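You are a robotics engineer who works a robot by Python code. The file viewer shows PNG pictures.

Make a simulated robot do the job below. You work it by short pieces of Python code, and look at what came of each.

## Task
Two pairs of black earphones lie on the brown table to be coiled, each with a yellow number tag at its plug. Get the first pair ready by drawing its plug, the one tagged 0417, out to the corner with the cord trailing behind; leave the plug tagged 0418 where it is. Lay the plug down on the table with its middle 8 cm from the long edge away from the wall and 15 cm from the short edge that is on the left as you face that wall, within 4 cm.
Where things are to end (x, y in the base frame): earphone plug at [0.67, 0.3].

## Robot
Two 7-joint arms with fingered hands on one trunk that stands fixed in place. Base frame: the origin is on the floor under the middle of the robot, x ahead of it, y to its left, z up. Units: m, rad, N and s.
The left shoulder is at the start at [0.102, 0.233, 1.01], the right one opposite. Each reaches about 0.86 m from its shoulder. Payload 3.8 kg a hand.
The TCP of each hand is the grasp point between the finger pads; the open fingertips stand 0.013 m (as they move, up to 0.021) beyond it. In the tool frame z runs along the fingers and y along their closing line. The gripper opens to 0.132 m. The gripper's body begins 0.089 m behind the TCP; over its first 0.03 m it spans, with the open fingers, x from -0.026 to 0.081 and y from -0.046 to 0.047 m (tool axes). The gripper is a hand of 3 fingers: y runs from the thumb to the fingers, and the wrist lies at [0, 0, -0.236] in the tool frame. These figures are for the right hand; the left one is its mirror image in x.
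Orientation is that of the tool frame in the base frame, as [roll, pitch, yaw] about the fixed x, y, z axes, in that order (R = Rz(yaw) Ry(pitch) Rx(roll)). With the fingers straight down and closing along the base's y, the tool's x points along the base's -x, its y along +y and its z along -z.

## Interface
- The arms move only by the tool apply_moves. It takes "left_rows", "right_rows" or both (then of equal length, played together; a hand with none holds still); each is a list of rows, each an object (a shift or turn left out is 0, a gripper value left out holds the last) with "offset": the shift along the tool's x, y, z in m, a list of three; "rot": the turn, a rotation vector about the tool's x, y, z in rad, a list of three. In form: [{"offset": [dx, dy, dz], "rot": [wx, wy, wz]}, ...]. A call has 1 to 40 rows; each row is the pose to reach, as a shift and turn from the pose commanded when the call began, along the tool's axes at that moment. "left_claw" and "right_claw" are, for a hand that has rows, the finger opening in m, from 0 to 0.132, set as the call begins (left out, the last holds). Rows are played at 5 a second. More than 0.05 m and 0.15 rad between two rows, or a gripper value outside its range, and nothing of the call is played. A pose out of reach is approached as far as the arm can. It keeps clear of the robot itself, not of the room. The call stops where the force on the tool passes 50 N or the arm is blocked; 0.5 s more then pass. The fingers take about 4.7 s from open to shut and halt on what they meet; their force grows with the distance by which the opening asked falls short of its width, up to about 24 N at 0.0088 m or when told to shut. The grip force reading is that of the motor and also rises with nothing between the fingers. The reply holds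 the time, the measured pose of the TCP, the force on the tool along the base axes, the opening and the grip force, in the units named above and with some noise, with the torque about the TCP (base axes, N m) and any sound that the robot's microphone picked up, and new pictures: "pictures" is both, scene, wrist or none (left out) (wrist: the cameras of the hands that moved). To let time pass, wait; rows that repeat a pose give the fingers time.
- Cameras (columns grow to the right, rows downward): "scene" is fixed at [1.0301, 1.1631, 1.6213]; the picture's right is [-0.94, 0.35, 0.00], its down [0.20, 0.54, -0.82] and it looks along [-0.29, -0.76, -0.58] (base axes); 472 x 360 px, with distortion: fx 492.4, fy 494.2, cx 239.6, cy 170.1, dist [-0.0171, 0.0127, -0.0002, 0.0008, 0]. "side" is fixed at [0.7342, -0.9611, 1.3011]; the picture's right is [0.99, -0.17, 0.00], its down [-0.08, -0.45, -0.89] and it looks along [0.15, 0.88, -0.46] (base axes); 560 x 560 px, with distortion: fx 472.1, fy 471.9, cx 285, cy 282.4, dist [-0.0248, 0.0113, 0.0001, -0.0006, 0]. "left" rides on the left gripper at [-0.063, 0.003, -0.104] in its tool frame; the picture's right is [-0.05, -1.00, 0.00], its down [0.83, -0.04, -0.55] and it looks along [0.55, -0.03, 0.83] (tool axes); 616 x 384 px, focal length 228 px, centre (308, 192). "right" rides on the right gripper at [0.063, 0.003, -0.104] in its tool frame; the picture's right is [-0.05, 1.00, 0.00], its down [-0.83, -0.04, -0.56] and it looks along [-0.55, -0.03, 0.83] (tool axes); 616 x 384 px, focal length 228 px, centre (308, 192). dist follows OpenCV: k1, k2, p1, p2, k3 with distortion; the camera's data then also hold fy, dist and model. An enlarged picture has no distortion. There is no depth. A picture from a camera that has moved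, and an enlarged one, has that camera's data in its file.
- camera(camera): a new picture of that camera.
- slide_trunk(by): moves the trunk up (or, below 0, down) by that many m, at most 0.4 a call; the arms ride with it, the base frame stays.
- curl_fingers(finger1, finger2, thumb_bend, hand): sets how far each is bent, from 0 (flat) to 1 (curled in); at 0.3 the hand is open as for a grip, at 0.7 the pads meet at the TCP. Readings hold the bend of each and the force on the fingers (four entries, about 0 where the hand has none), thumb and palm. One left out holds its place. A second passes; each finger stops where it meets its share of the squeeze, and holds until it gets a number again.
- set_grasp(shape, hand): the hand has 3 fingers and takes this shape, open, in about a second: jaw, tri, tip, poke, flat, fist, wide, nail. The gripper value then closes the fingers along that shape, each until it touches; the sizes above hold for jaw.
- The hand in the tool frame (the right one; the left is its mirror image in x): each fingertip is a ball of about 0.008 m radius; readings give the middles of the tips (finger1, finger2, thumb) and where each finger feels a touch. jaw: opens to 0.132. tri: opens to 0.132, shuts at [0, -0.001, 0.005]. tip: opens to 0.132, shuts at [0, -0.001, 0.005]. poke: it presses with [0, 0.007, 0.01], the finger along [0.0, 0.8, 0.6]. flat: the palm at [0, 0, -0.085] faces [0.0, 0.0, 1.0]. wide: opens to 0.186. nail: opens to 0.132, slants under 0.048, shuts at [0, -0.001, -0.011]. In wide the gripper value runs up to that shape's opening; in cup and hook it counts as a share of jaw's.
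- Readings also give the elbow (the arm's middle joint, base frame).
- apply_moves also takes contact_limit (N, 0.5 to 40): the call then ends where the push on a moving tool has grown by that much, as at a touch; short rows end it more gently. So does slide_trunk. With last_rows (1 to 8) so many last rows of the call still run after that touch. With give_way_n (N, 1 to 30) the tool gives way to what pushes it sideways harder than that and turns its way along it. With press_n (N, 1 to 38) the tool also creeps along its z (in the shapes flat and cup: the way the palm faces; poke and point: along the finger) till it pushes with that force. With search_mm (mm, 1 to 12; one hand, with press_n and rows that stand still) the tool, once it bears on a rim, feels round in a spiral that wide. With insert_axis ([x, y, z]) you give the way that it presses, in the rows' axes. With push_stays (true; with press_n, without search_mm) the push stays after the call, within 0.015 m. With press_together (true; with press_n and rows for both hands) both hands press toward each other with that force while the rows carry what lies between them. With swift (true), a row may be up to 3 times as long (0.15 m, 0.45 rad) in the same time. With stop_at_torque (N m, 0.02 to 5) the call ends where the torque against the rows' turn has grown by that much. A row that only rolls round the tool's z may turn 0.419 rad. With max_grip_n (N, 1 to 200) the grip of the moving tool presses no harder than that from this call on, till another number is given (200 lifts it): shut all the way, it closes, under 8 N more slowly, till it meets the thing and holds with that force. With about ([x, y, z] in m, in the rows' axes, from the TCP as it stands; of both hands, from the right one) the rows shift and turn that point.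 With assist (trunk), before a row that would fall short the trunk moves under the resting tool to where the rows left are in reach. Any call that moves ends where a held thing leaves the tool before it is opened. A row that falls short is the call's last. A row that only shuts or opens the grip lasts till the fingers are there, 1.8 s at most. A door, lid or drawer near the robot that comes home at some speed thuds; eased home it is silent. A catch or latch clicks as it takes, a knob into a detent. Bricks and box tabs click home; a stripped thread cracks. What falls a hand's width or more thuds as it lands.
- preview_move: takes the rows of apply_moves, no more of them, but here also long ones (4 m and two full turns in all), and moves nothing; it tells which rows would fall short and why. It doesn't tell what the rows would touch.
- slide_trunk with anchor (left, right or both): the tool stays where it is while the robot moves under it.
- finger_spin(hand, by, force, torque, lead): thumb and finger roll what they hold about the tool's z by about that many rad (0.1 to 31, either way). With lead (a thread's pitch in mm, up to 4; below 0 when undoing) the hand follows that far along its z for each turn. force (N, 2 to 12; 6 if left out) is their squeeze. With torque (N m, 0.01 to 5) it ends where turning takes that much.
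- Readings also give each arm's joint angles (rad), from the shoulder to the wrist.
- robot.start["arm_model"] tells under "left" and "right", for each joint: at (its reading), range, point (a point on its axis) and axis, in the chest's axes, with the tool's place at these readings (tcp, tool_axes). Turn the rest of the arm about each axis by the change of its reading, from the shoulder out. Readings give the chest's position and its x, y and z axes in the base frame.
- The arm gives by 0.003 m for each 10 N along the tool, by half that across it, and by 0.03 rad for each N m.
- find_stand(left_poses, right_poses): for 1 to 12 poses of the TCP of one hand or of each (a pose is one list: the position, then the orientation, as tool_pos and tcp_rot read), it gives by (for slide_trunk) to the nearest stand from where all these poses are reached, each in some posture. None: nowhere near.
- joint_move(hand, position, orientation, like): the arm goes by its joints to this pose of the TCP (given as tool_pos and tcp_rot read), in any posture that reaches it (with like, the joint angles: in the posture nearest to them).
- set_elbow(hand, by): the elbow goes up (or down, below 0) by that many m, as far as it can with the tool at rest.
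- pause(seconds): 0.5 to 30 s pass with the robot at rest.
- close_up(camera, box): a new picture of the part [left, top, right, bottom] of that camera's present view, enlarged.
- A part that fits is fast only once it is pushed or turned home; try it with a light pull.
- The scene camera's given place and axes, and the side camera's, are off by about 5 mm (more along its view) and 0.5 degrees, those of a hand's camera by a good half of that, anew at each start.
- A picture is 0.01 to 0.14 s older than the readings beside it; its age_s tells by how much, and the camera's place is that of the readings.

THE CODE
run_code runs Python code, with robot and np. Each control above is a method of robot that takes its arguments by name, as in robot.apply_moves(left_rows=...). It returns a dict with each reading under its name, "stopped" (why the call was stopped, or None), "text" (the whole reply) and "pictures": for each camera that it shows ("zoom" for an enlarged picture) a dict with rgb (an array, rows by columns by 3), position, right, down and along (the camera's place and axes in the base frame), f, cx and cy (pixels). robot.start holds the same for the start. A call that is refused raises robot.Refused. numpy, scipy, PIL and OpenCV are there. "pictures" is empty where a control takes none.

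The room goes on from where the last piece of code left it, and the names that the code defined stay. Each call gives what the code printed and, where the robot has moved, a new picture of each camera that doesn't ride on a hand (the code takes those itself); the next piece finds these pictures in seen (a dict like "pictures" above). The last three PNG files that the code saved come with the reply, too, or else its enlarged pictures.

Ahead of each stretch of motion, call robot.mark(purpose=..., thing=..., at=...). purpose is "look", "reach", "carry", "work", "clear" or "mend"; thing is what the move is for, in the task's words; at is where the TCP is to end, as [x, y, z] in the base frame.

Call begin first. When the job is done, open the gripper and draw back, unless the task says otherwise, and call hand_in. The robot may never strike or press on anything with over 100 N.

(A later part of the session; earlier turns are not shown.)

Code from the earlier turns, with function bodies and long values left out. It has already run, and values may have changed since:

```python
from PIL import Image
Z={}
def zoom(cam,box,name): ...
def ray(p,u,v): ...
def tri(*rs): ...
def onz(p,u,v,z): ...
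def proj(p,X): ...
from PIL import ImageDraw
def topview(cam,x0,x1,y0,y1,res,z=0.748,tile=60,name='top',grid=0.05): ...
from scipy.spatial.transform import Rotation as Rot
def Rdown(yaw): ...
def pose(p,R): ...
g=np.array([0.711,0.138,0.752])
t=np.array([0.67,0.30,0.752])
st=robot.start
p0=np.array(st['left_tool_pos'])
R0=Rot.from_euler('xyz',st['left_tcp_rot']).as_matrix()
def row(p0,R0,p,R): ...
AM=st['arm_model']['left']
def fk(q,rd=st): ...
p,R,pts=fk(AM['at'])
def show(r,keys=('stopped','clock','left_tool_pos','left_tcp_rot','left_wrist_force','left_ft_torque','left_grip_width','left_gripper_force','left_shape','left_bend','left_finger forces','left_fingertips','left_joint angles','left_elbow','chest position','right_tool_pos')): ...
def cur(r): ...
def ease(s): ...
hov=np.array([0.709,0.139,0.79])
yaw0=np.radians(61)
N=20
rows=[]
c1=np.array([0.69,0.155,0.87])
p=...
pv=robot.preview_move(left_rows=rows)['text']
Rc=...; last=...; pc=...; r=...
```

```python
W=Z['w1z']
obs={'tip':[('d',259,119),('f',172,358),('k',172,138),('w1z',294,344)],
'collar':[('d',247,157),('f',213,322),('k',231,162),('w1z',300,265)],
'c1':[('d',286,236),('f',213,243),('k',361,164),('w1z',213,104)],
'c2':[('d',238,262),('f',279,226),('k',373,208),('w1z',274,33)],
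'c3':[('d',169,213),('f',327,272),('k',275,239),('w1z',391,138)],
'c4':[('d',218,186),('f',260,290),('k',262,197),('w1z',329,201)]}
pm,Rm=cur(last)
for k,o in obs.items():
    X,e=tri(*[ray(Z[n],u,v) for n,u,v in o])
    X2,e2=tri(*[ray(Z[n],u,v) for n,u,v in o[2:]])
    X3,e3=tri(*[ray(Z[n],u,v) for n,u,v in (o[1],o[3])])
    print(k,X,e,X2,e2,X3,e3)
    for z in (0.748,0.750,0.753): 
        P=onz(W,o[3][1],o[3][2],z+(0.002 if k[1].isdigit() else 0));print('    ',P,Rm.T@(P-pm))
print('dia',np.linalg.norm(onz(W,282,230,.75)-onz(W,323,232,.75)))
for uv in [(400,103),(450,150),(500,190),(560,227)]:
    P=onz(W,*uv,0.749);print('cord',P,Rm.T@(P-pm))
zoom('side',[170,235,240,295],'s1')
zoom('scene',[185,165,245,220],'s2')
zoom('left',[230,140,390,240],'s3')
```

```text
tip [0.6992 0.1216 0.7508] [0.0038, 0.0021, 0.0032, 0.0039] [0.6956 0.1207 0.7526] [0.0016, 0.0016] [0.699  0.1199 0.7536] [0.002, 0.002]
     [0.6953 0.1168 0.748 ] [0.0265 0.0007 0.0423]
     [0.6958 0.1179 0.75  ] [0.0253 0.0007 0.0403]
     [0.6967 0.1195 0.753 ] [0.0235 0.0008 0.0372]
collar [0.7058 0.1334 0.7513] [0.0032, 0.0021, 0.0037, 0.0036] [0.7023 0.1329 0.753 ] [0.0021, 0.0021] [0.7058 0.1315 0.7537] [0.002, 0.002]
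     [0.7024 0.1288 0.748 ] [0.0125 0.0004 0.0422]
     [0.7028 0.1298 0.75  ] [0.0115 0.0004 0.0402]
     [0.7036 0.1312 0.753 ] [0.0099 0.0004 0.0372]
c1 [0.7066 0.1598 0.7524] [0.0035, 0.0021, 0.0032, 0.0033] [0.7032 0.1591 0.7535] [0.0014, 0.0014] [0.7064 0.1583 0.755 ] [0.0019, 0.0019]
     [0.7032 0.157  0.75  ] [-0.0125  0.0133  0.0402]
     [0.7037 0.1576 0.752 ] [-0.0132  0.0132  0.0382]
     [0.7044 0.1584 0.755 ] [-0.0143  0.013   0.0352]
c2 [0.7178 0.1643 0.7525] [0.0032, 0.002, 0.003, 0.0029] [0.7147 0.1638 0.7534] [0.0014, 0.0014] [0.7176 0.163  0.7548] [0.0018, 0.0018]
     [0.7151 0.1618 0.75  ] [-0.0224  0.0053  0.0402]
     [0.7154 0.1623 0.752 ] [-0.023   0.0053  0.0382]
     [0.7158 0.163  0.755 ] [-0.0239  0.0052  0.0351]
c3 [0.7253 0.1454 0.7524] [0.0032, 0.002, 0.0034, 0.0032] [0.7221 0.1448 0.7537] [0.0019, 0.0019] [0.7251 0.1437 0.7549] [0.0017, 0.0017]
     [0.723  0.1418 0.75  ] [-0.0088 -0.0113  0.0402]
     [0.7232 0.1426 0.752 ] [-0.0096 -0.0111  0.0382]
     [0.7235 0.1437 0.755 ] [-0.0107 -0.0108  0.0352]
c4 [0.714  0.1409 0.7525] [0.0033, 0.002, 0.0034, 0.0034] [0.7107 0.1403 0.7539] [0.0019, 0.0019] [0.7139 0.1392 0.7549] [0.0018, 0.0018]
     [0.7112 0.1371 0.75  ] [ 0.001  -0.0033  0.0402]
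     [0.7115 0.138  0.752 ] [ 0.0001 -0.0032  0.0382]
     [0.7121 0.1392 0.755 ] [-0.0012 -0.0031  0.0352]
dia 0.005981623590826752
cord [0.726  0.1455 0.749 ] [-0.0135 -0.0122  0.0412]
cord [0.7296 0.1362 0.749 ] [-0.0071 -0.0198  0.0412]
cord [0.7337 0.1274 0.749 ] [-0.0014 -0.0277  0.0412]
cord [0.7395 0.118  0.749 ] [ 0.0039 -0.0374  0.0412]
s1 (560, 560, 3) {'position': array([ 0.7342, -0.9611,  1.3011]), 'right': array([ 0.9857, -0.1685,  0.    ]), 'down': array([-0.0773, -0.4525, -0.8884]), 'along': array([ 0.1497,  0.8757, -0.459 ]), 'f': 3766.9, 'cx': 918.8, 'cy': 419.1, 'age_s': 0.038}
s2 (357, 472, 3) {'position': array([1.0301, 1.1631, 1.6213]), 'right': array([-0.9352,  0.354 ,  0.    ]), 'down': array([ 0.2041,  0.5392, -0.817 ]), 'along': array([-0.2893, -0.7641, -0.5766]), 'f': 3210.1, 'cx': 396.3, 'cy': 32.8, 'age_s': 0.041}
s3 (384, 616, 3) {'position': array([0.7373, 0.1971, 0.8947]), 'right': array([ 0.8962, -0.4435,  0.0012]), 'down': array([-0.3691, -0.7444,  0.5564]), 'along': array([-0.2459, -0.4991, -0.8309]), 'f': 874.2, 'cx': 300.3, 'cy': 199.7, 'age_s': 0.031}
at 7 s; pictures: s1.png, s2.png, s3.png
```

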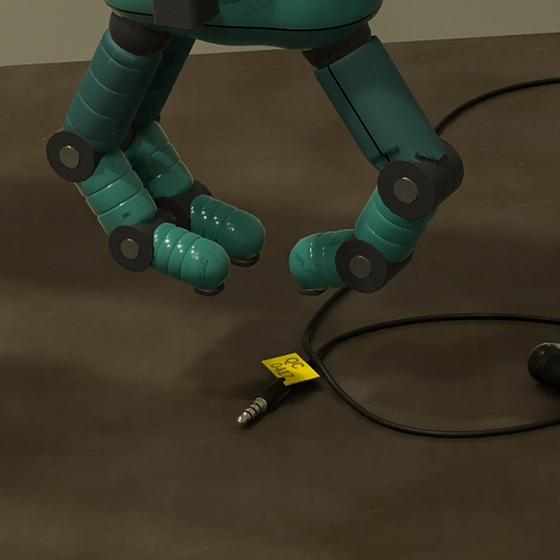

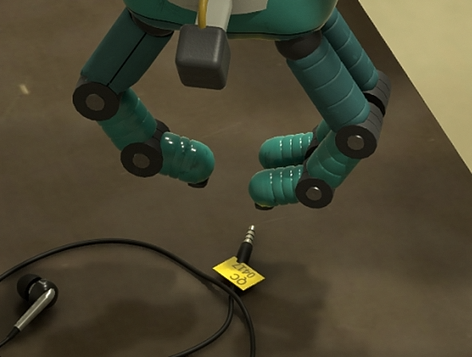

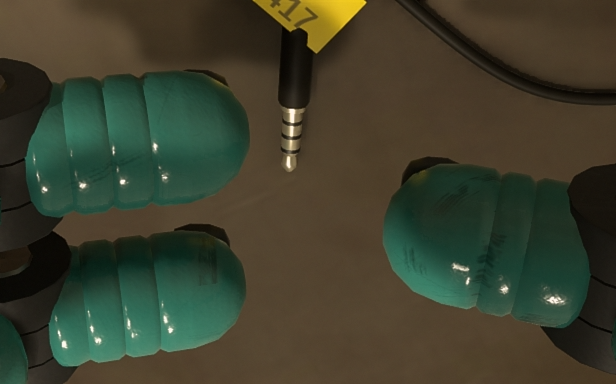

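```python
tips=[pm+Rm@np.array(t_) for t_ in last['left_fingertips']]
for n in ['s1','s2','s3']:
    p=Z[n];I=Image.fromarray(p['rgb']).resize((p['rgb'].shape[1]*2,p['rgb'].shape[0]*2),Image.BICUBIC);d=ImageDraw.Draw(I)
    for T in tips:
        o=p['position'];dv=(T-o)/np.linalg.norm(T-o);a=np.cross(dv,[0,0,1]);a/=np.linalg.norm(a);b=np.cross(dv,a)
        th=np.linspace(0,2*np.pi,40)
        q=proj(p,T+0.008*(np.outer(np.cos(th),a)+np.outer(np.sin(th),b)))*2
        d.line([tuple(x) for x in q],fill=(255,0,0))
        print(n,proj(p,T)*2)
    I.save(n+'o.png')
```

```text
s1 [[455.7486 460.594 ]]
s1 [[374.5012 527.3492]]
s1 [[604.9029 524.8088]]
s2 [[560.6885 358.279 ]]
s2 [[584.5217 288.6046]]
s2 [[416.0047 311.2085]]
s3 [[349.1142 237.1666]]
s3 [[353.1762 556.3524]]
s3 [[866.2145 421.0397]]
at 7 s; pictures: s1o.png, s2o.png, s3o.png
```

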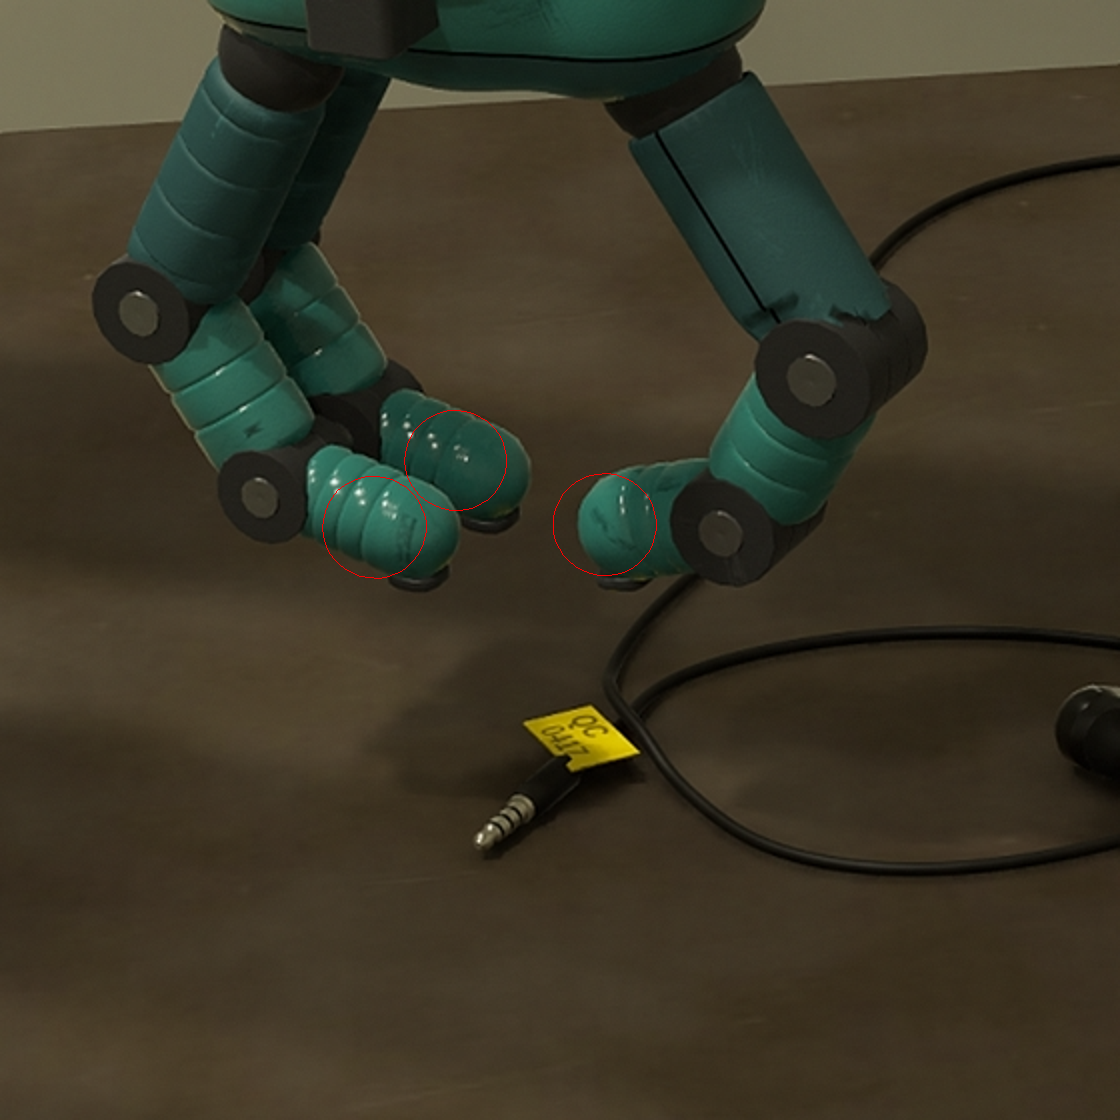

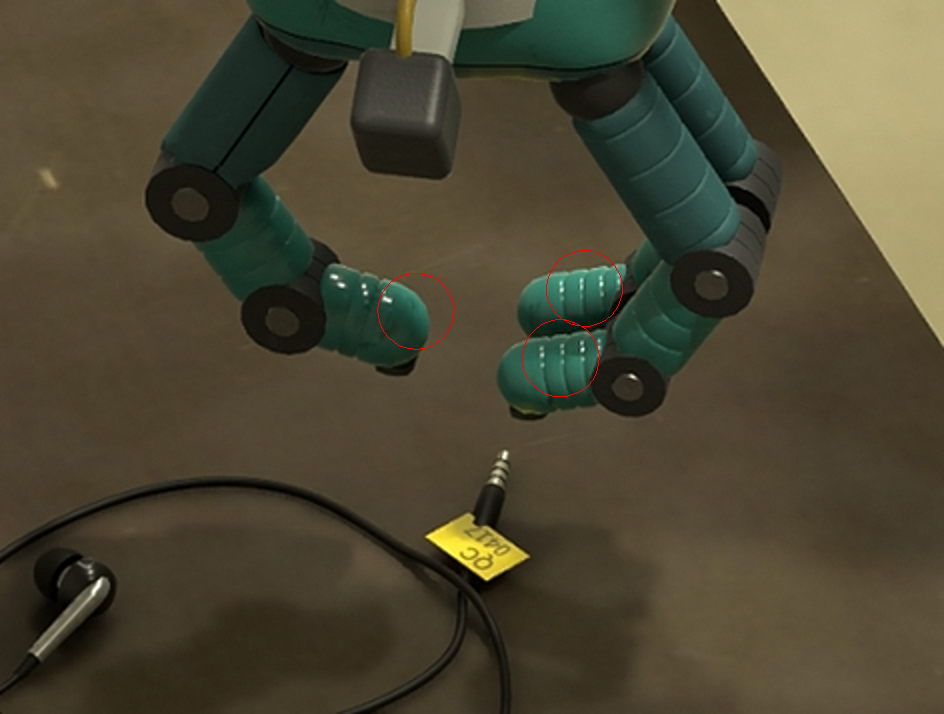

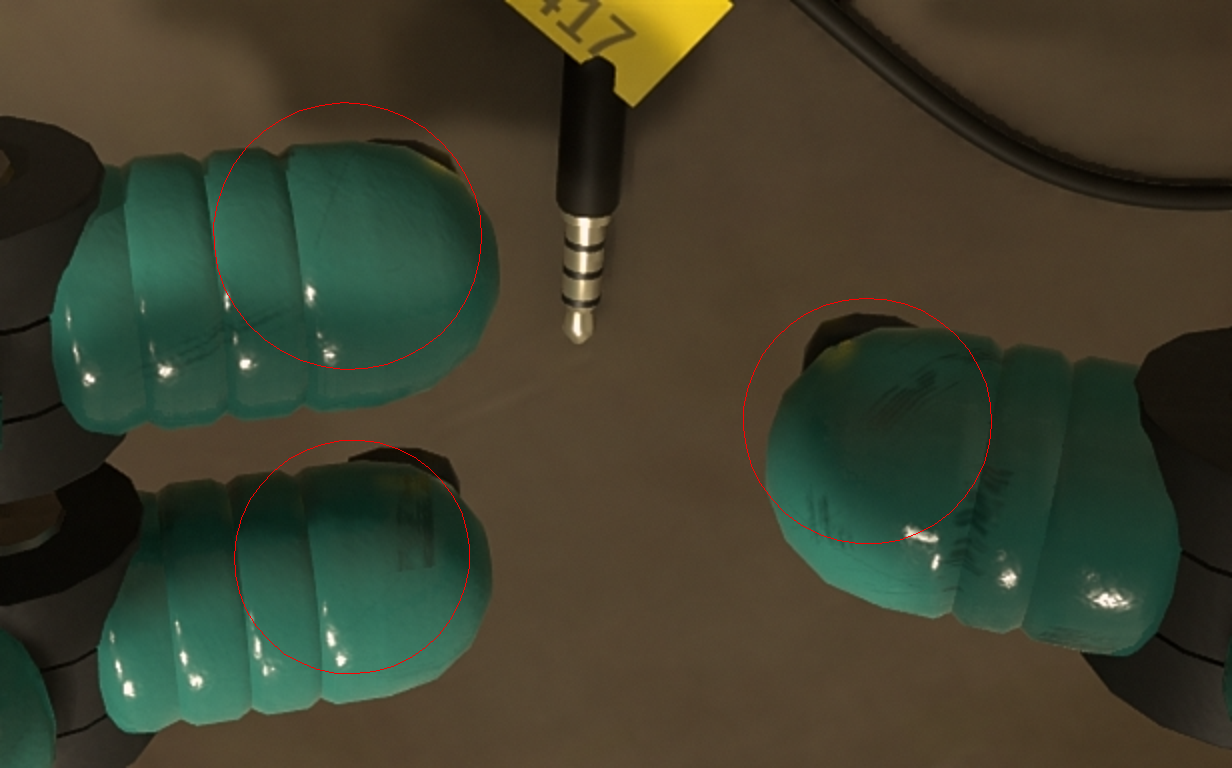

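```python
off={'s1':(26,7),'s2':(-26,18),'s3':(18,33)}
ob={'tip':{'s1':(480,845),'s2':(505,453),'s3':(578,338)},'collar':{'s1':(526,805),'s2':(494,491),'s3':(588,208)},
'c4':{'s1':(574,772),'s2':(468,513),'s3':(633,107)}}
Q={}
for k,o in ob.items():
    X,e=tri(*[ray(Z[n],(u-off[n][0])/2,(v-off[n][1])/2) for n,(u,v) in o.items()]);Q[k]=X
    print(k,X,e,Rm.T@(X-pm))
# other plug, for the length of the body under the tag
zoom('right',[252,212,296,240],'p2')
zoom('side',[212,320,240,345],'p3')
zoom('left',[280,105,340,160],'p4')
```

```text
tip [0.6967 0.1226 0.7527] [0.0002, 0.0005, 0.0004] [0.0207 0.0023 0.0375]
collar [0.7037 0.1347 0.7532] [0.0005, 0.0005, 0.0003] [0.0068 0.002  0.037 ]
c4 [0.7118 0.1421 0.7548] [0.0004, 0.0006, 0.0005] [-0.0036 -0.0015  0.0353]
p2 (384, 616, 3) {'position': array([ 0.4146, -0.0217,  1.0257]), 'right': array([ 0.0533,  0.9986, -0.0005]), 'down': array([ 0.8311, -0.0441,  0.5545]), 'along': array([ 0.5537, -0.0299, -0.8322]), 'f': 3122.1, 'cx': 774.3, 'cy': -274.3, 'age_s': 0.043}
p3 (560, 560, 3) {'position': array([ 0.7342, -0.9611,  1.3011]), 'right': array([ 0.9857, -0.1685,  0.    ]), 'down': array([-0.0773, -0.4525, -0.8884]), 'along': array([ 0.1497,  0.8757, -0.459 ]), 'f': 7319.8, 'cx': 1195.0, 'cy': -497.1, 'age_s': 0.038}
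p4 (384, 616, 3) {'position': array([0.7373, 0.1971, 0.8947]), 'right': array([ 0.8962, -0.4435,  0.0012]), 'down': array([-0.3691, -0.7444,  0.5564]), 'along': array([-0.2459, -0.4991, -0.8309]), 'f': 1589.4, 'cx': 294.0, 'cy': 607.4, 'age_s': 0.031}
at 7 s; pictures: p2.png, p3.png, p4.png
```

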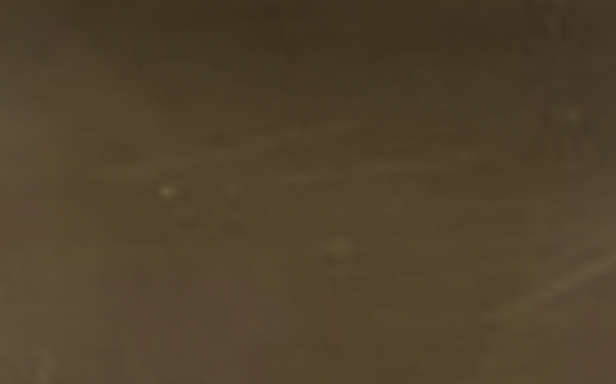

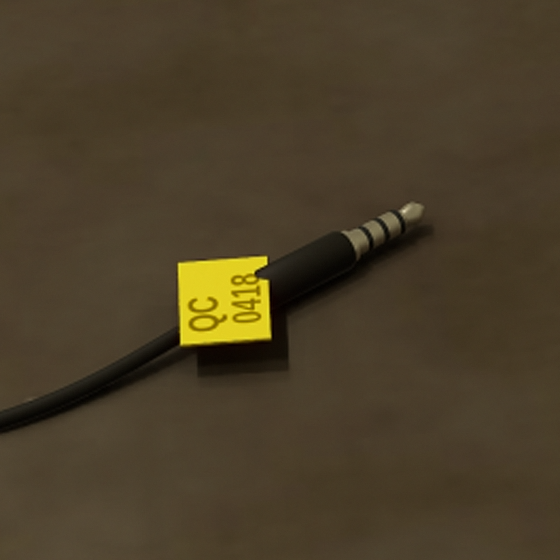

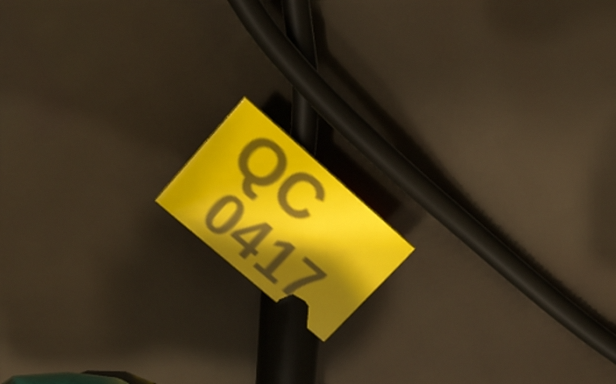

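```python
gp=pm+Rm@np.array([0.003,0.003,0]);gp[2]=0.755
print(gp)
gp_cmd=gp+(pc-pm)*np.array([1,1,0])*0.5
robot.mark(purpose='reach',thing='earphone plug tagged 0417',at=[float(gp[0]),float(gp[1]),0.749])
rows=[row(pc,Rc,pc+(gp_cmd-pc)*np.array([min(1,1.5*s),min(1,1.5*s),s]),Rc) for s in (0.25,0.6,0.87,1.0)]
r=robot.apply_moves(left_rows=rows);show(r);last=r;pc=gp_cmd.copy()
zoom('left',[230,130,390,230],'t1')
zoom('side',[180,255,230,300],'t2')
zoom('scene',[190,180,240,220],'t3')
```

```text
[0.7047 0.1385 0.755 ]
stopped None
clock 8.1
left_tool_pos [0.7052, 0.138, 0.7562]
left_tcp_rot [-3.141, 0.0, -2.081]
left_wrist_force [-0.3, 0.7, -0.5]
left_ft_torque [0.0, 0.0, 0.03]
left_grip_width 0.0165
left_gripper_force 0.1
left_shape nail
left_bend [0.71, 0.71, 0.54]
left_finger forces [0.1, 0.0, 0.1, 0.0, 0.0, 0.0]
left_fingertips [[-0.0128, 0.0156, -0.0115], [0.0125, 0.0162, -0.0107], [-0.0004, -0.0175, -0.0107]]
left_joint angles [2.325, 0.731, -1.422, 0.789, -1.433, 1.653, 0.059]
left_elbow [0.4385, 0.2732, 0.964]
chest position [0.0751, -0.0009, 0.9098]
right_tool_pos [0.4772, -0.0243, 0.9218]
t1 (384, 616, 3) {'position': array([0.7321, 0.1963, 0.8591]), 'right': array([ 0.8962, -0.4438,  0.0018]), 'down': array([-0.3704, -0.7456,  0.554 ]), 'along': array([-0.2446, -0.4971, -0.8326]), 'f': 874.2, 'cx': 300.3, 'cy': 238.1, 'age_s': 0.018}
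t2 (560, 560, 3) {'position': array([ 0.7342, -0.9611,  1.3011]), 'right': array([ 0.9857, -0.1685,  0.    ]), 'down': array([-0.0773, -0.4525, -0.8884]), 'along': array([ 0.1497,  0.8757, -0.459 ]), 'f': 5279.8, 'cx': 1174.9, 'cy': 334.5, 'age_s': 0.025}
t3 (357, 472, 3) {'position': array([1.0301, 1.1631, 1.6213]), 'right': array([-0.9352,  0.354 ,  0.    ]), 'down': array([ 0.2041,  0.5392, -0.817 ]), 'along': array([-0.2893, -0.7641, -0.5766]), 'f': 4408.7, 'cx': 456.3, 'cy': -88.3, 'age_s': 0.028}
at 8 s; pictures: scene, side, t1.png, t2.png, t3.png
```

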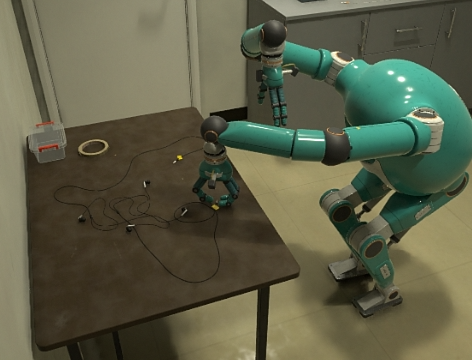

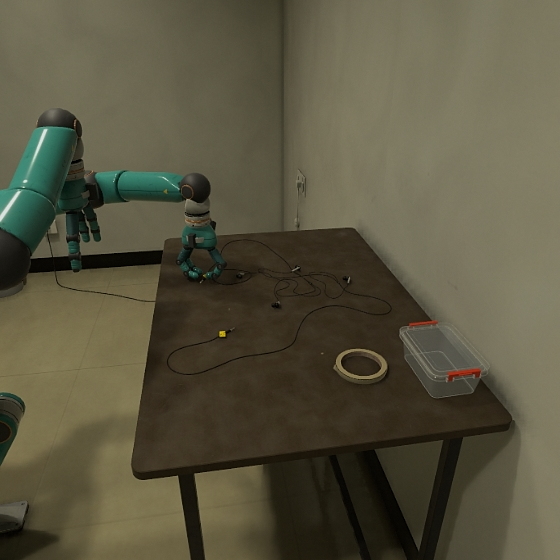

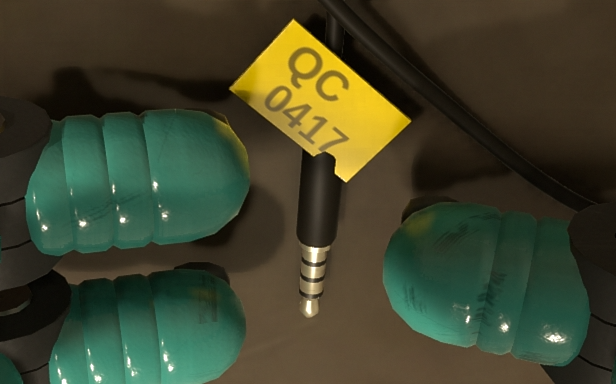

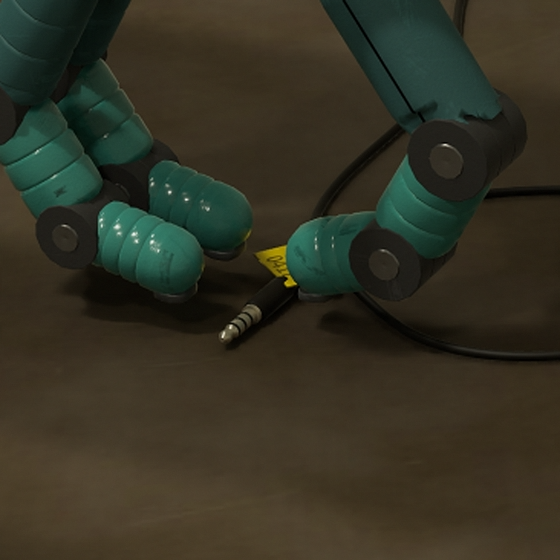

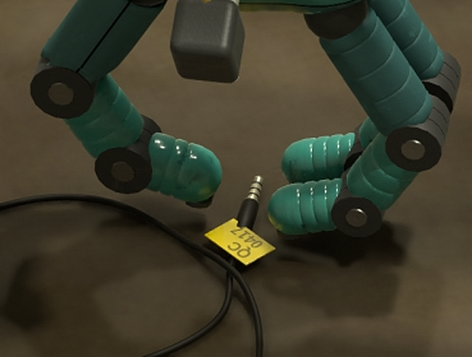

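```python
still={'offset':[0,0,0],'rot':[0,0,0]}
r=robot.apply_moves(left_rows=[still]*4,press_n=3);print(r['text'][:900]);last=r
if r['left_tool_pos'][2]<0.7505:
    r=robot.apply_moves(left_rows=[still]*3,left_claw=0.0,max_grip_n=5,press_n=3);print(r['text'][:1000]);last=r
zoom('left',[230,130,390,230],'t1')
zoom('side',[180,255,230,300],'t2')
zoom('scene',[190,180,240,220],'t3')
```

```text
clock: 9.3
left_tool_pos: [0.7045, 0.1374, 0.7504]
left_tcp_rot: [-3.141, 0.0, -2.081]
left_wrist_force: [-0.4, -0.6, -0.5]
left_mean force: [0.16, -0.04, 0.2]
left_ft_torque: [-0.01, 0.01, -0.02]
left_grip_width: 0.0165
left_gripper_force: 0.0
left_shape: nail
left_bend: [0.71, 0.71, 0.54]
left_finger forces: [0.1, 0.0, 0.1, 0.0, 0.0, 0.0]
left_fingertips: [[-0.0128, 0.0156, -0.0115], [0.0125, 0.0162, -0.0107], [-0.0004, -0.0175, -0.0107]]
left_joint angles: [2.314, 0.735, -1.422, 0.798, -1.435, 1.642, 0.063]
left_elbow: [0.4409, 0.2774, 0.962]
right_tool_pos: [0.4771, -0.0243, 0.9218]
right_tcp_rot: [-3.141, -0.001, 3.14]
right_wrist_force: [-0.7, 0.7, 0.9]
right_mean force: [0.05, -0.12, 0.08]
right_ft_torque: [0.01, -0.03, -0.03]
right_grip_width: 0.1318
right_gripper_force: 0.2
right_shape: jaw
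right_bend: [0.3, 0.3, 0.3]
right_finger forces: [0.1, 0.0, 0.0, 0.1, 0.1, 0.1]
right_fin
clock: 11.3
left_tool_pos: [0.7043, 0.1373, 0.7507]
left_tcp_rot: [-3.139, 0.0, -2.081]
left_wrist_force: [0.3, 0.7, 3.1]
left_mean force: [0.15, -0.07, 3.34]
left_ft_torque: [0.02, 0.0, -0.01]
left_grip_width: 0.0006
left_gripper_force: 4.9
left_shape: nail
left_bend: [0.75, 0.75, 0.88]
left_finger forces: [3.3, 2.4, 0.1, 0.0, 4.9, 0.0]
left_fingertips: [[-0.0121, 0.0069, -0.0116], [0.0123, 0.0074, -0.011], [0.0001, -0.0112, -0.0127]]
left_touch: [[-0.0144, 0.0044, -0.0047], [0.0157, 0.001, -0.0038], [-0.0053, -0.0056, -0.004]]
left_joint angles: [2.316, 0.735, -1.422, 0.799, -1.435, 1.642, 0.065]
left_elbow: [0.4409, 0.2774, 0.962]
right_tool_pos: [0.4771, -0.0244, 0.9218]
right_tcp_rot: [-3.141, -0.001, 3.14]
right_wrist_force: [-0.1, 0.2, 0.7]
right_mean force: [0.25, 0.1, 0.0]
right_ft_torque: [0.01, -0.02, 0.0]
right_grip_width: 0.1318
right_gripper_force: 0.1
right_shape: jaw
right_bend: [0.3, 0.3, 0.3]
right_finger forces: [0.0, 0.0, 0.0, 0.0, 0.0, 0.0]
right_fingertips: [[0.01
t1 (384, 616, 3) {'position': array([0.732 , 0.1957, 0.8539]), 'right': array([ 0.8961, -0.4439,  0.0019]), 'down': array([-0.3703, -0.7452,  0.5546]), 'along': array([-0.2448, -0.4977, -0.8321]), 'f': 874.2, 'cx': 300.3, 'cy': 238.1, 'age_s': 0.013}
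t2 (560, 560, 3) {'position': array([ 0.7342, -0.9611,  1.3011]), 'right': array([ 0.9857, -0.1685,  0.    ]), 'down': array([-0.0773, -0.4525, -0.8884]), 'along': array([ 0.1497,  0.8757, -0.459 ]), 'f': 5279.8, 'cx': 1174.9, 'cy': 334.5, 'age_s': 0.02}
t3 (357, 472, 3) {'position': array([1.0301, 1.1631, 1.6213]), 'right': array([-0.9352,  0.354 ,  0.    ]), 'down': array([ 0.2041,  0.5392, -0.817 ]), 'along': array([-0.2893, -0.7641, -0.5766]), 'f': 4408.7, 'cx': 456.3, 'cy': -88.3, 'age_s': 0.023}
at 11 s; pictures: scene, side, t1.png, t2.png, t3.png
```

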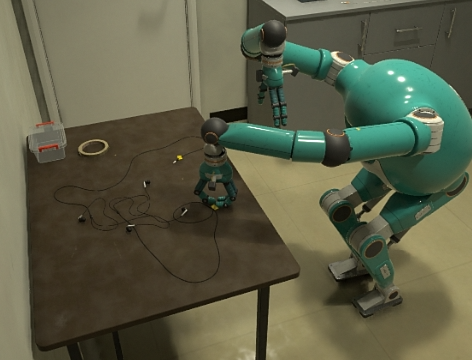

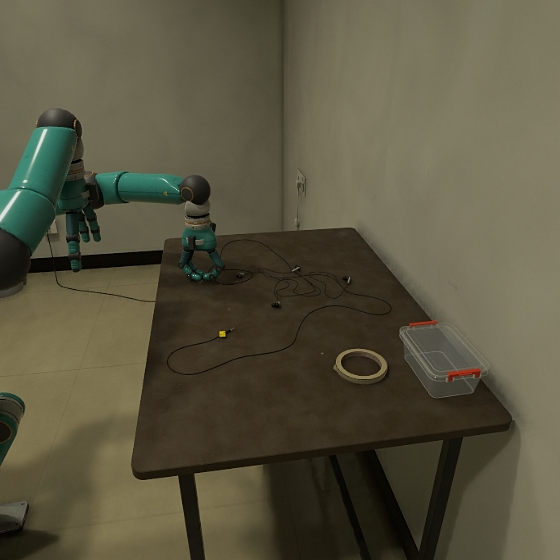

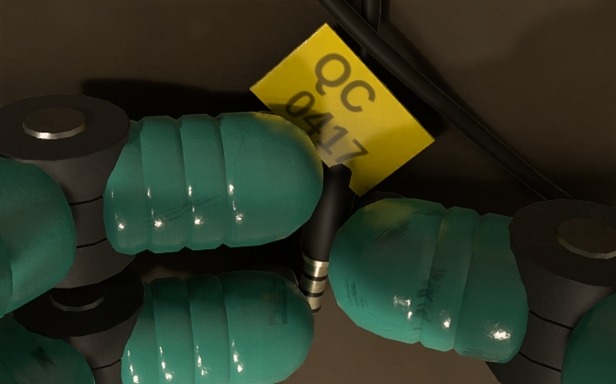

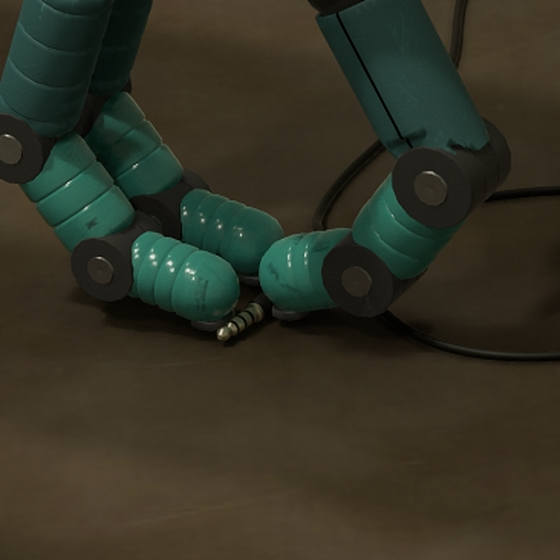

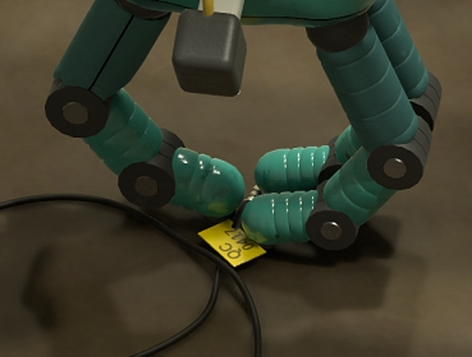

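```python
pm,Rm=cur(last)
pr=robot.camera(camera='right')['pictures']['right']
u,v=proj(pr,pm+[0,0,0.004])[0];print(u,v)
def bright(n,g=0.6,s=2):
    a=(255*(Z[n]['rgb']/255.)**g).astype(np.uint8);I=Image.fromarray(a);I.resize((I.width*s,I.height*s),Image.BICUBIC).save(n+'.png')
zoom('right',[int(u-30),int(v-19),int(u+30),int(v+19)],'u1');bright('u1')
zoom('side',[190,268,216,294],'u2');bright('u2')
zoom('scene',[202,192,232,215],'u3');bright('u3')
```

```text
412.22279547992036 241.9564933845278
u1 (384, 616, 3) {'position': array([ 0.4145, -0.0218,  1.0256]), 'right': array([ 0.0533,  0.9986, -0.0005]), 'down': array([ 0.8311, -0.0441,  0.5545]), 'along': array([ 0.5537, -0.0299, -0.8322]), 'f': 2300.5, 'cx': -742.9, 'cy': -303.2, 'age_s': 0.026}
u2 (560, 560, 3) {'position': array([ 0.7342, -0.9611,  1.3011]), 'right': array([ 0.9857, -0.1685,  0.    ]), 'down': array([-0.0773, -0.4525, -0.8884]), 'along': array([ 0.1497,  0.8757, -0.459 ]), 'f': 7319.8, 'cx': 1552.0, 'cy': 302.2, 'age_s': 0.02}
u3 (357, 472, 3) {'position': array([1.0301, 1.1631, 1.6213]), 'right': array([-0.9352,  0.354 ,  0.    ]), 'down': array([ 0.2041,  0.5392, -0.817 ]), 'along': array([-0.2893, -0.7641, -0.5766]), 'f': 7337.4, 'cx': 572.7, 'cy': -317.7, 'age_s': 0.023}
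at 11 s; pictures: u1.png, u2.png, u3.png
```

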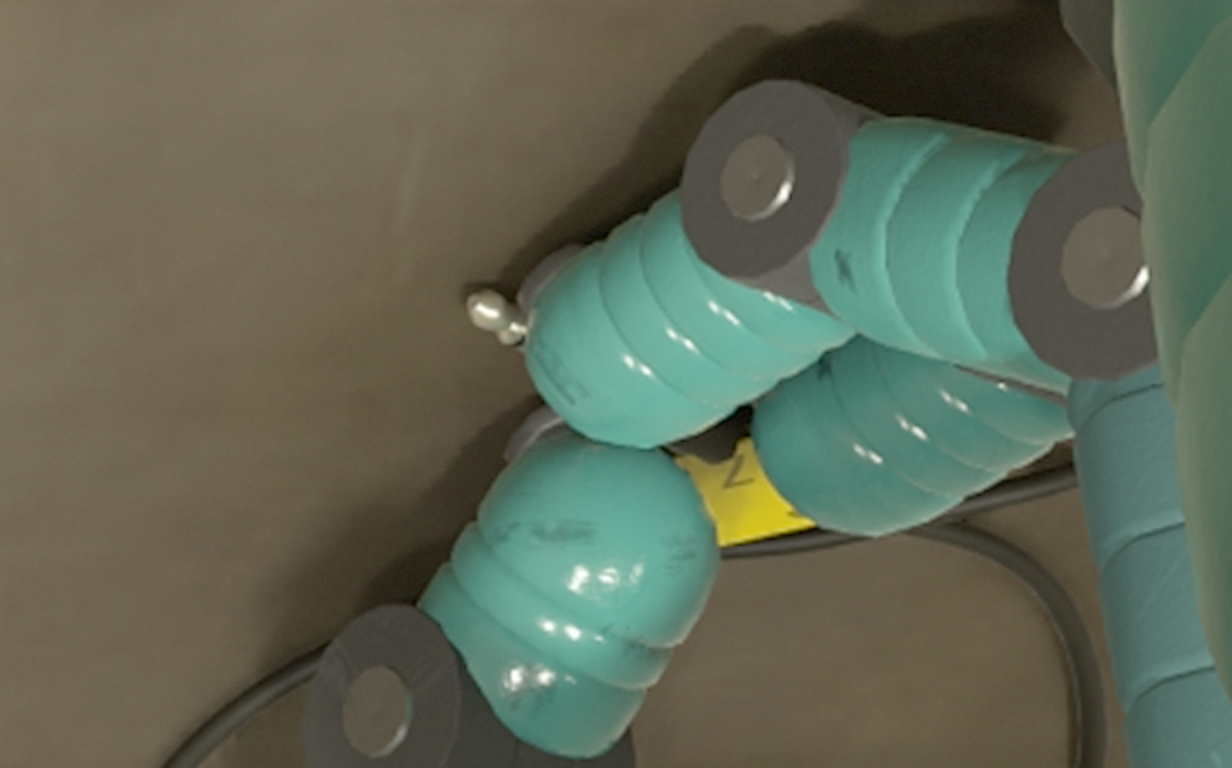

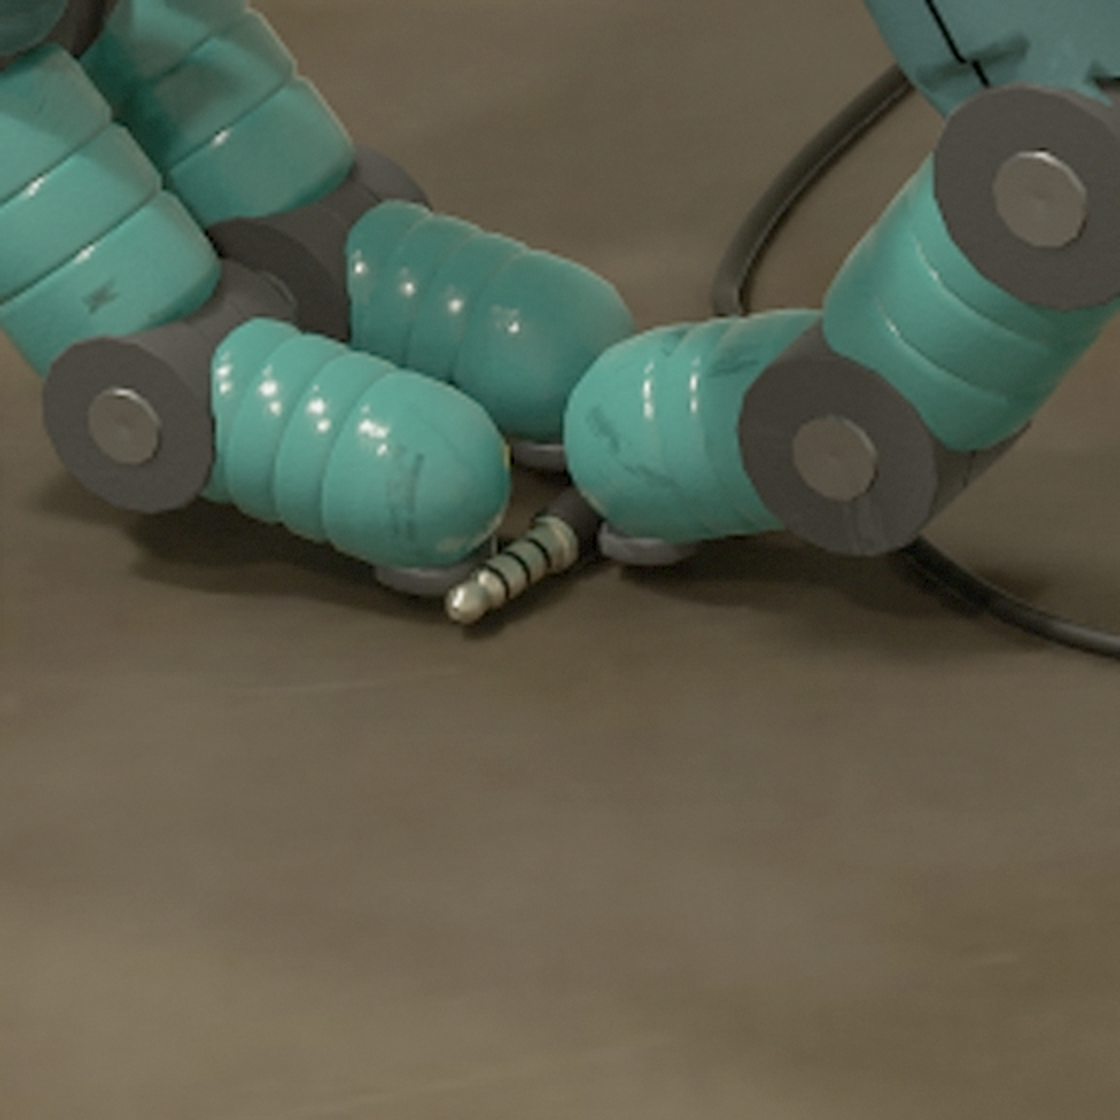

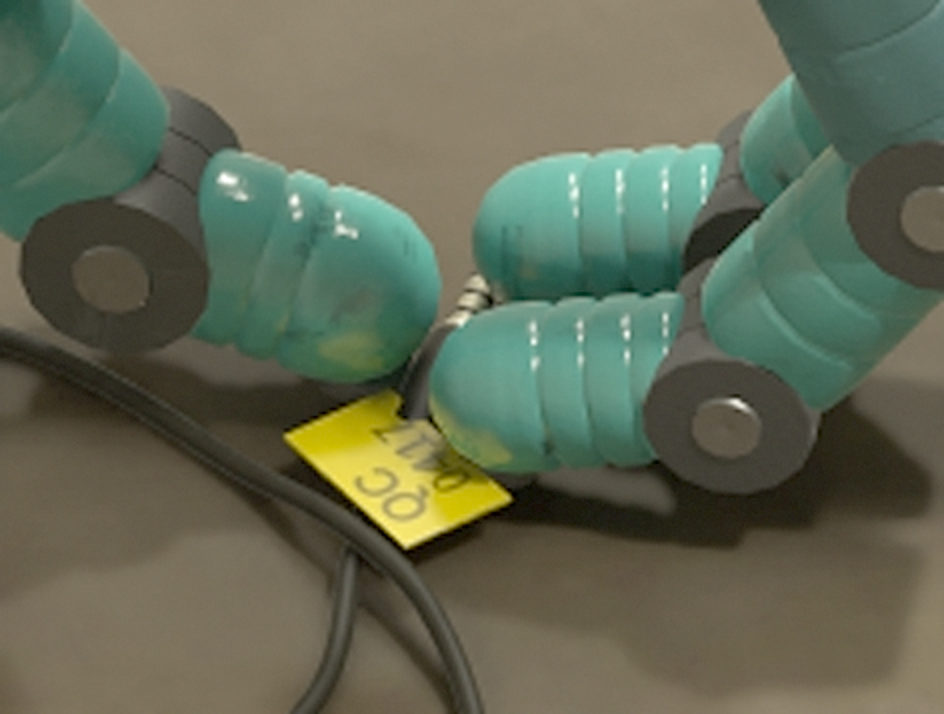

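```python
robot.mark(purpose='carry',thing='earphone plug tagged 0417',at=[0.672,0.30,0.751])
r=robot.apply_moves(left_rows=[{'offset':[0,0,-0.006]},{'offset':[0,0,-0.014]}]);print(r['text'][:750]);last=r
zoom('left',[230,130,390,230],'t1')
zoom('side',[180,255,230,300],'t2')
zoom('scene',[170,175,240,230],'t3')
```

```text
clock: 12.1
left_tool_pos: [0.7051, 0.1383, 0.7619]
left_tcp_rot: [-3.139, -0.002, -2.081]
left_wrist_force: [0.1, 0.0, 0.7]
left_ft_torque: [0.0, 0.04, -0.01]
left_grip_width: 0.0
left_gripper_force: 4.4
left_shape: nail
left_bend: [0.75, 0.75, 0.88]
left_finger forces: [4.5, 1.7, 0.0, 0.0, 4.0, 0.0]
left_fingertips: [[-0.0121, 0.0069, -0.0116], [0.0119, 0.0057, -0.011], [0.0001, -0.0112, -0.0127]]
left_touch: [[-0.0168, 0.005, -0.0044], [0.0161, 0.0015, -0.0027], [-0.0055, -0.0047, -0.0029]]
left_joint angles: [2.334, 0.731, -1.419, 0.784, -1.431, 1.663, 0.056]
left_elbow: [0.4386, 0.2704, 0.9689]
right_tool_pos: [0.4772, -0.0243, 0.9219]
right_tcp_rot: [-3.141, -0.001, 3.14]
right_wrist_force: [-0.7, -1.0, 0.6]
right_ft_torque: [0.01, -0
t1 (384, 616, 3) {'position': array([0.7316, 0.1963, 0.8639]), 'right': array([ 0.8961, -0.4439,  0.0038]), 'down': array([-0.3713, -0.7446,  0.5548]), 'along': array([-0.2434, -0.4985, -0.832 ]), 'f': 874.2, 'cx': 300.3, 'cy': 238.1, 'age_s': 0.016}
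t2 (560, 560, 3) {'position': array([ 0.7342, -0.9611,  1.3011]), 'right': array([ 0.9857, -0.1685,  0.    ]), 'down': array([-0.0773, -0.4525, -0.8884]), 'along': array([ 0.1497,  0.8757, -0.459 ]), 'f': 5279.8, 'cx': 1174.9, 'cy': 334.5, 'age_s': 0.023}
t3 (357, 472, 3) {'position': array([1.0301, 1.1631, 1.6213]), 'right': array([-0.9352,  0.354 ,  0.    ]), 'down': array([ 0.2041,  0.5392, -0.817 ]), 'along': array([-0.2893, -0.7641, -0.5766]), 'f': 3205.1, 'cx': 461.3, 'cy': -31.8, 'age_s': 0.026}
at 12 s; pictures: scene, side, t1.png, t2.png, t3.png
```

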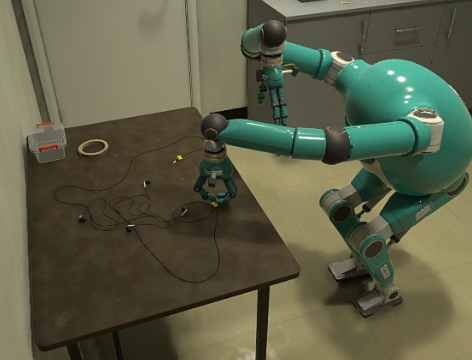

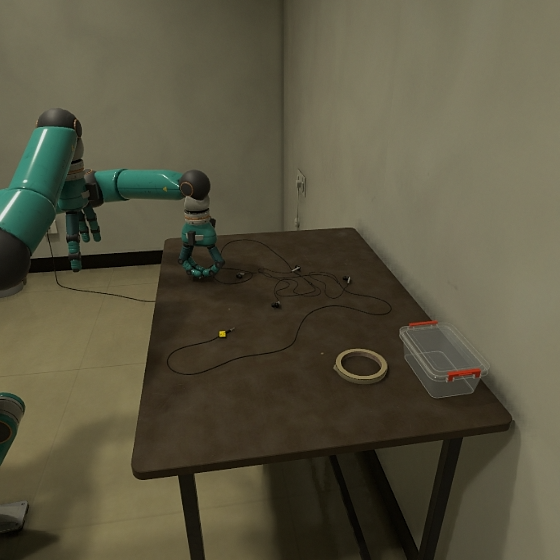

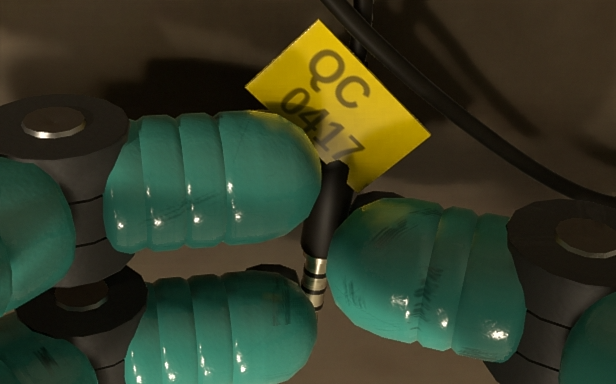

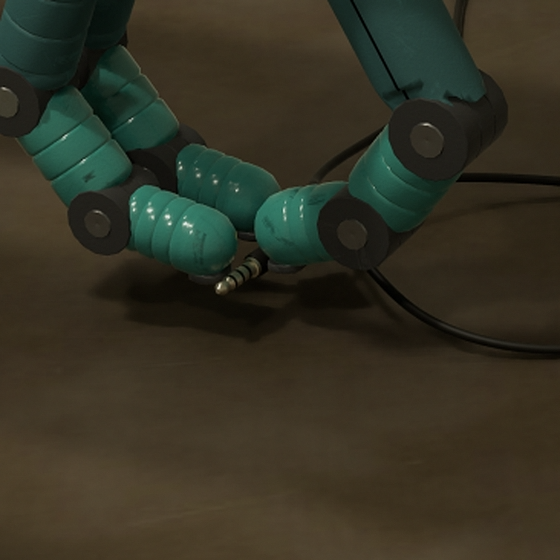

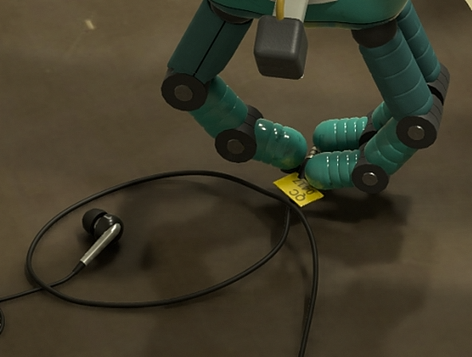

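```python
pc,Rc=cur(last);Rc=Rdown(yaw0);pc=pc.copy();pc[2]=0.7628
P=[pc,np.array([0.668,0.135,0.768]),np.array([0.678,0.24,0.768]),np.array([0.671,0.301,0.760])]
yaw1=np.radians(-44)
N=20;rows=[]
def prof(u,a=0.18):
    v=1/(1-a)
    return v*u*u/(2*a) if u<a else (1-v*(1-u)**2/(2*a) if u>1-a else v*(u-a/2))
for i in range(1,N+1):
    s=prof(i/N)
    p=(1-s)**3*P[0]+3*s*(1-s)**2*P[1]+3*s*s*(1-s)*P[2]+s**3*P[3]
    rows.append(row(pc,Rc,p,Rdown(yaw0+(yaw1-yaw0)*s)))
pv=robot.preview_move(left_rows=rows)['text'];print(pv)
if pv.startswith('every row'):
    r=robot.apply_moves(left_rows=rows,pictures='wrist');show(r);print(r.get('left_touch'));last=r
    pc,Rc=P[3].copy(),Rdown(yaw1)
    Image.fromarray(r['pictures']['left']['rgb']).save('w2.png')
    zoom('scene',[120,170,280,290],'t3')
    zoom('side',[160,215,280,305],'t2')
```

```text
every row is in reach
left fingertips at the last pose, as now bent (base frame): [[0.684, 0.298, 0.771], [0.666, 0.314, 0.771], [0.663, 0.293, 0.772]]
stopped None
clock 16.4
left_tool_pos [0.6705, 0.3002, 0.7602]
left_tcp_rot [3.139, 0.004, 2.376]
left_wrist_force [-0.3, 0.0, -0.1]
left_ft_torque [-0.03, 0.01, -0.01]
left_grip_width 0.0
left_gripper_force 4.9
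left_shape nail
left_bend [0.75, 0.75, 0.88]
left_finger forces [4.5, 1.6, 0.0, 0.0, 4.6, 0.0]
left_fingertips [[-0.0121, 0.0069, -0.0116], [0.0119, 0.0057, -0.011], [0.0001, -0.0112, -0.0127]]
left_joint angles [2.203, 1.155, -1.316, 1.108, -1.471, 1.682, -1.876]
left_elbow [0.3911, 0.4038, 0.9556]
chest position [0.0751, -0.0009, 0.9098]
right_tool_pos [0.4772, -0.0243, 0.9218]
[[-0.0148, 0.0052, -0.0037], [0.0162, 0.0019, -0.0033], [-0.0043, -0.0042, -0.0037]]
t3 (357, 472, 3) {'position': array([1.0301, 1.1631, 1.6213]), 'right': array([-0.9352,  0.354 ,  0.    ]), 'down': array([ 0.2041,  0.5392, -0.817 ]), 'along': array([-0.2893, -0.7641, -0.5766]), 'f': 1449.5, 'cx': 352.9, 'cy': 2.4, 'age_s': 0.041}
t2 (560, 560, 3) {'position': array([ 0.7342, -0.9611,  1.3011]), 'right': array([ 0.9857, -0.1685,  0.    ]), 'down': array([-0.0773, -0.4525, -0.8884]), 'along': array([ 0.1497,  0.8757, -0.459 ]), 'f': 2199.9, 'cx': 583.2, 'cy': 384.5, 'age_s': 0.038}
at 16 s; pictures: scene, side, w2.png, t3.png, t2.png
```

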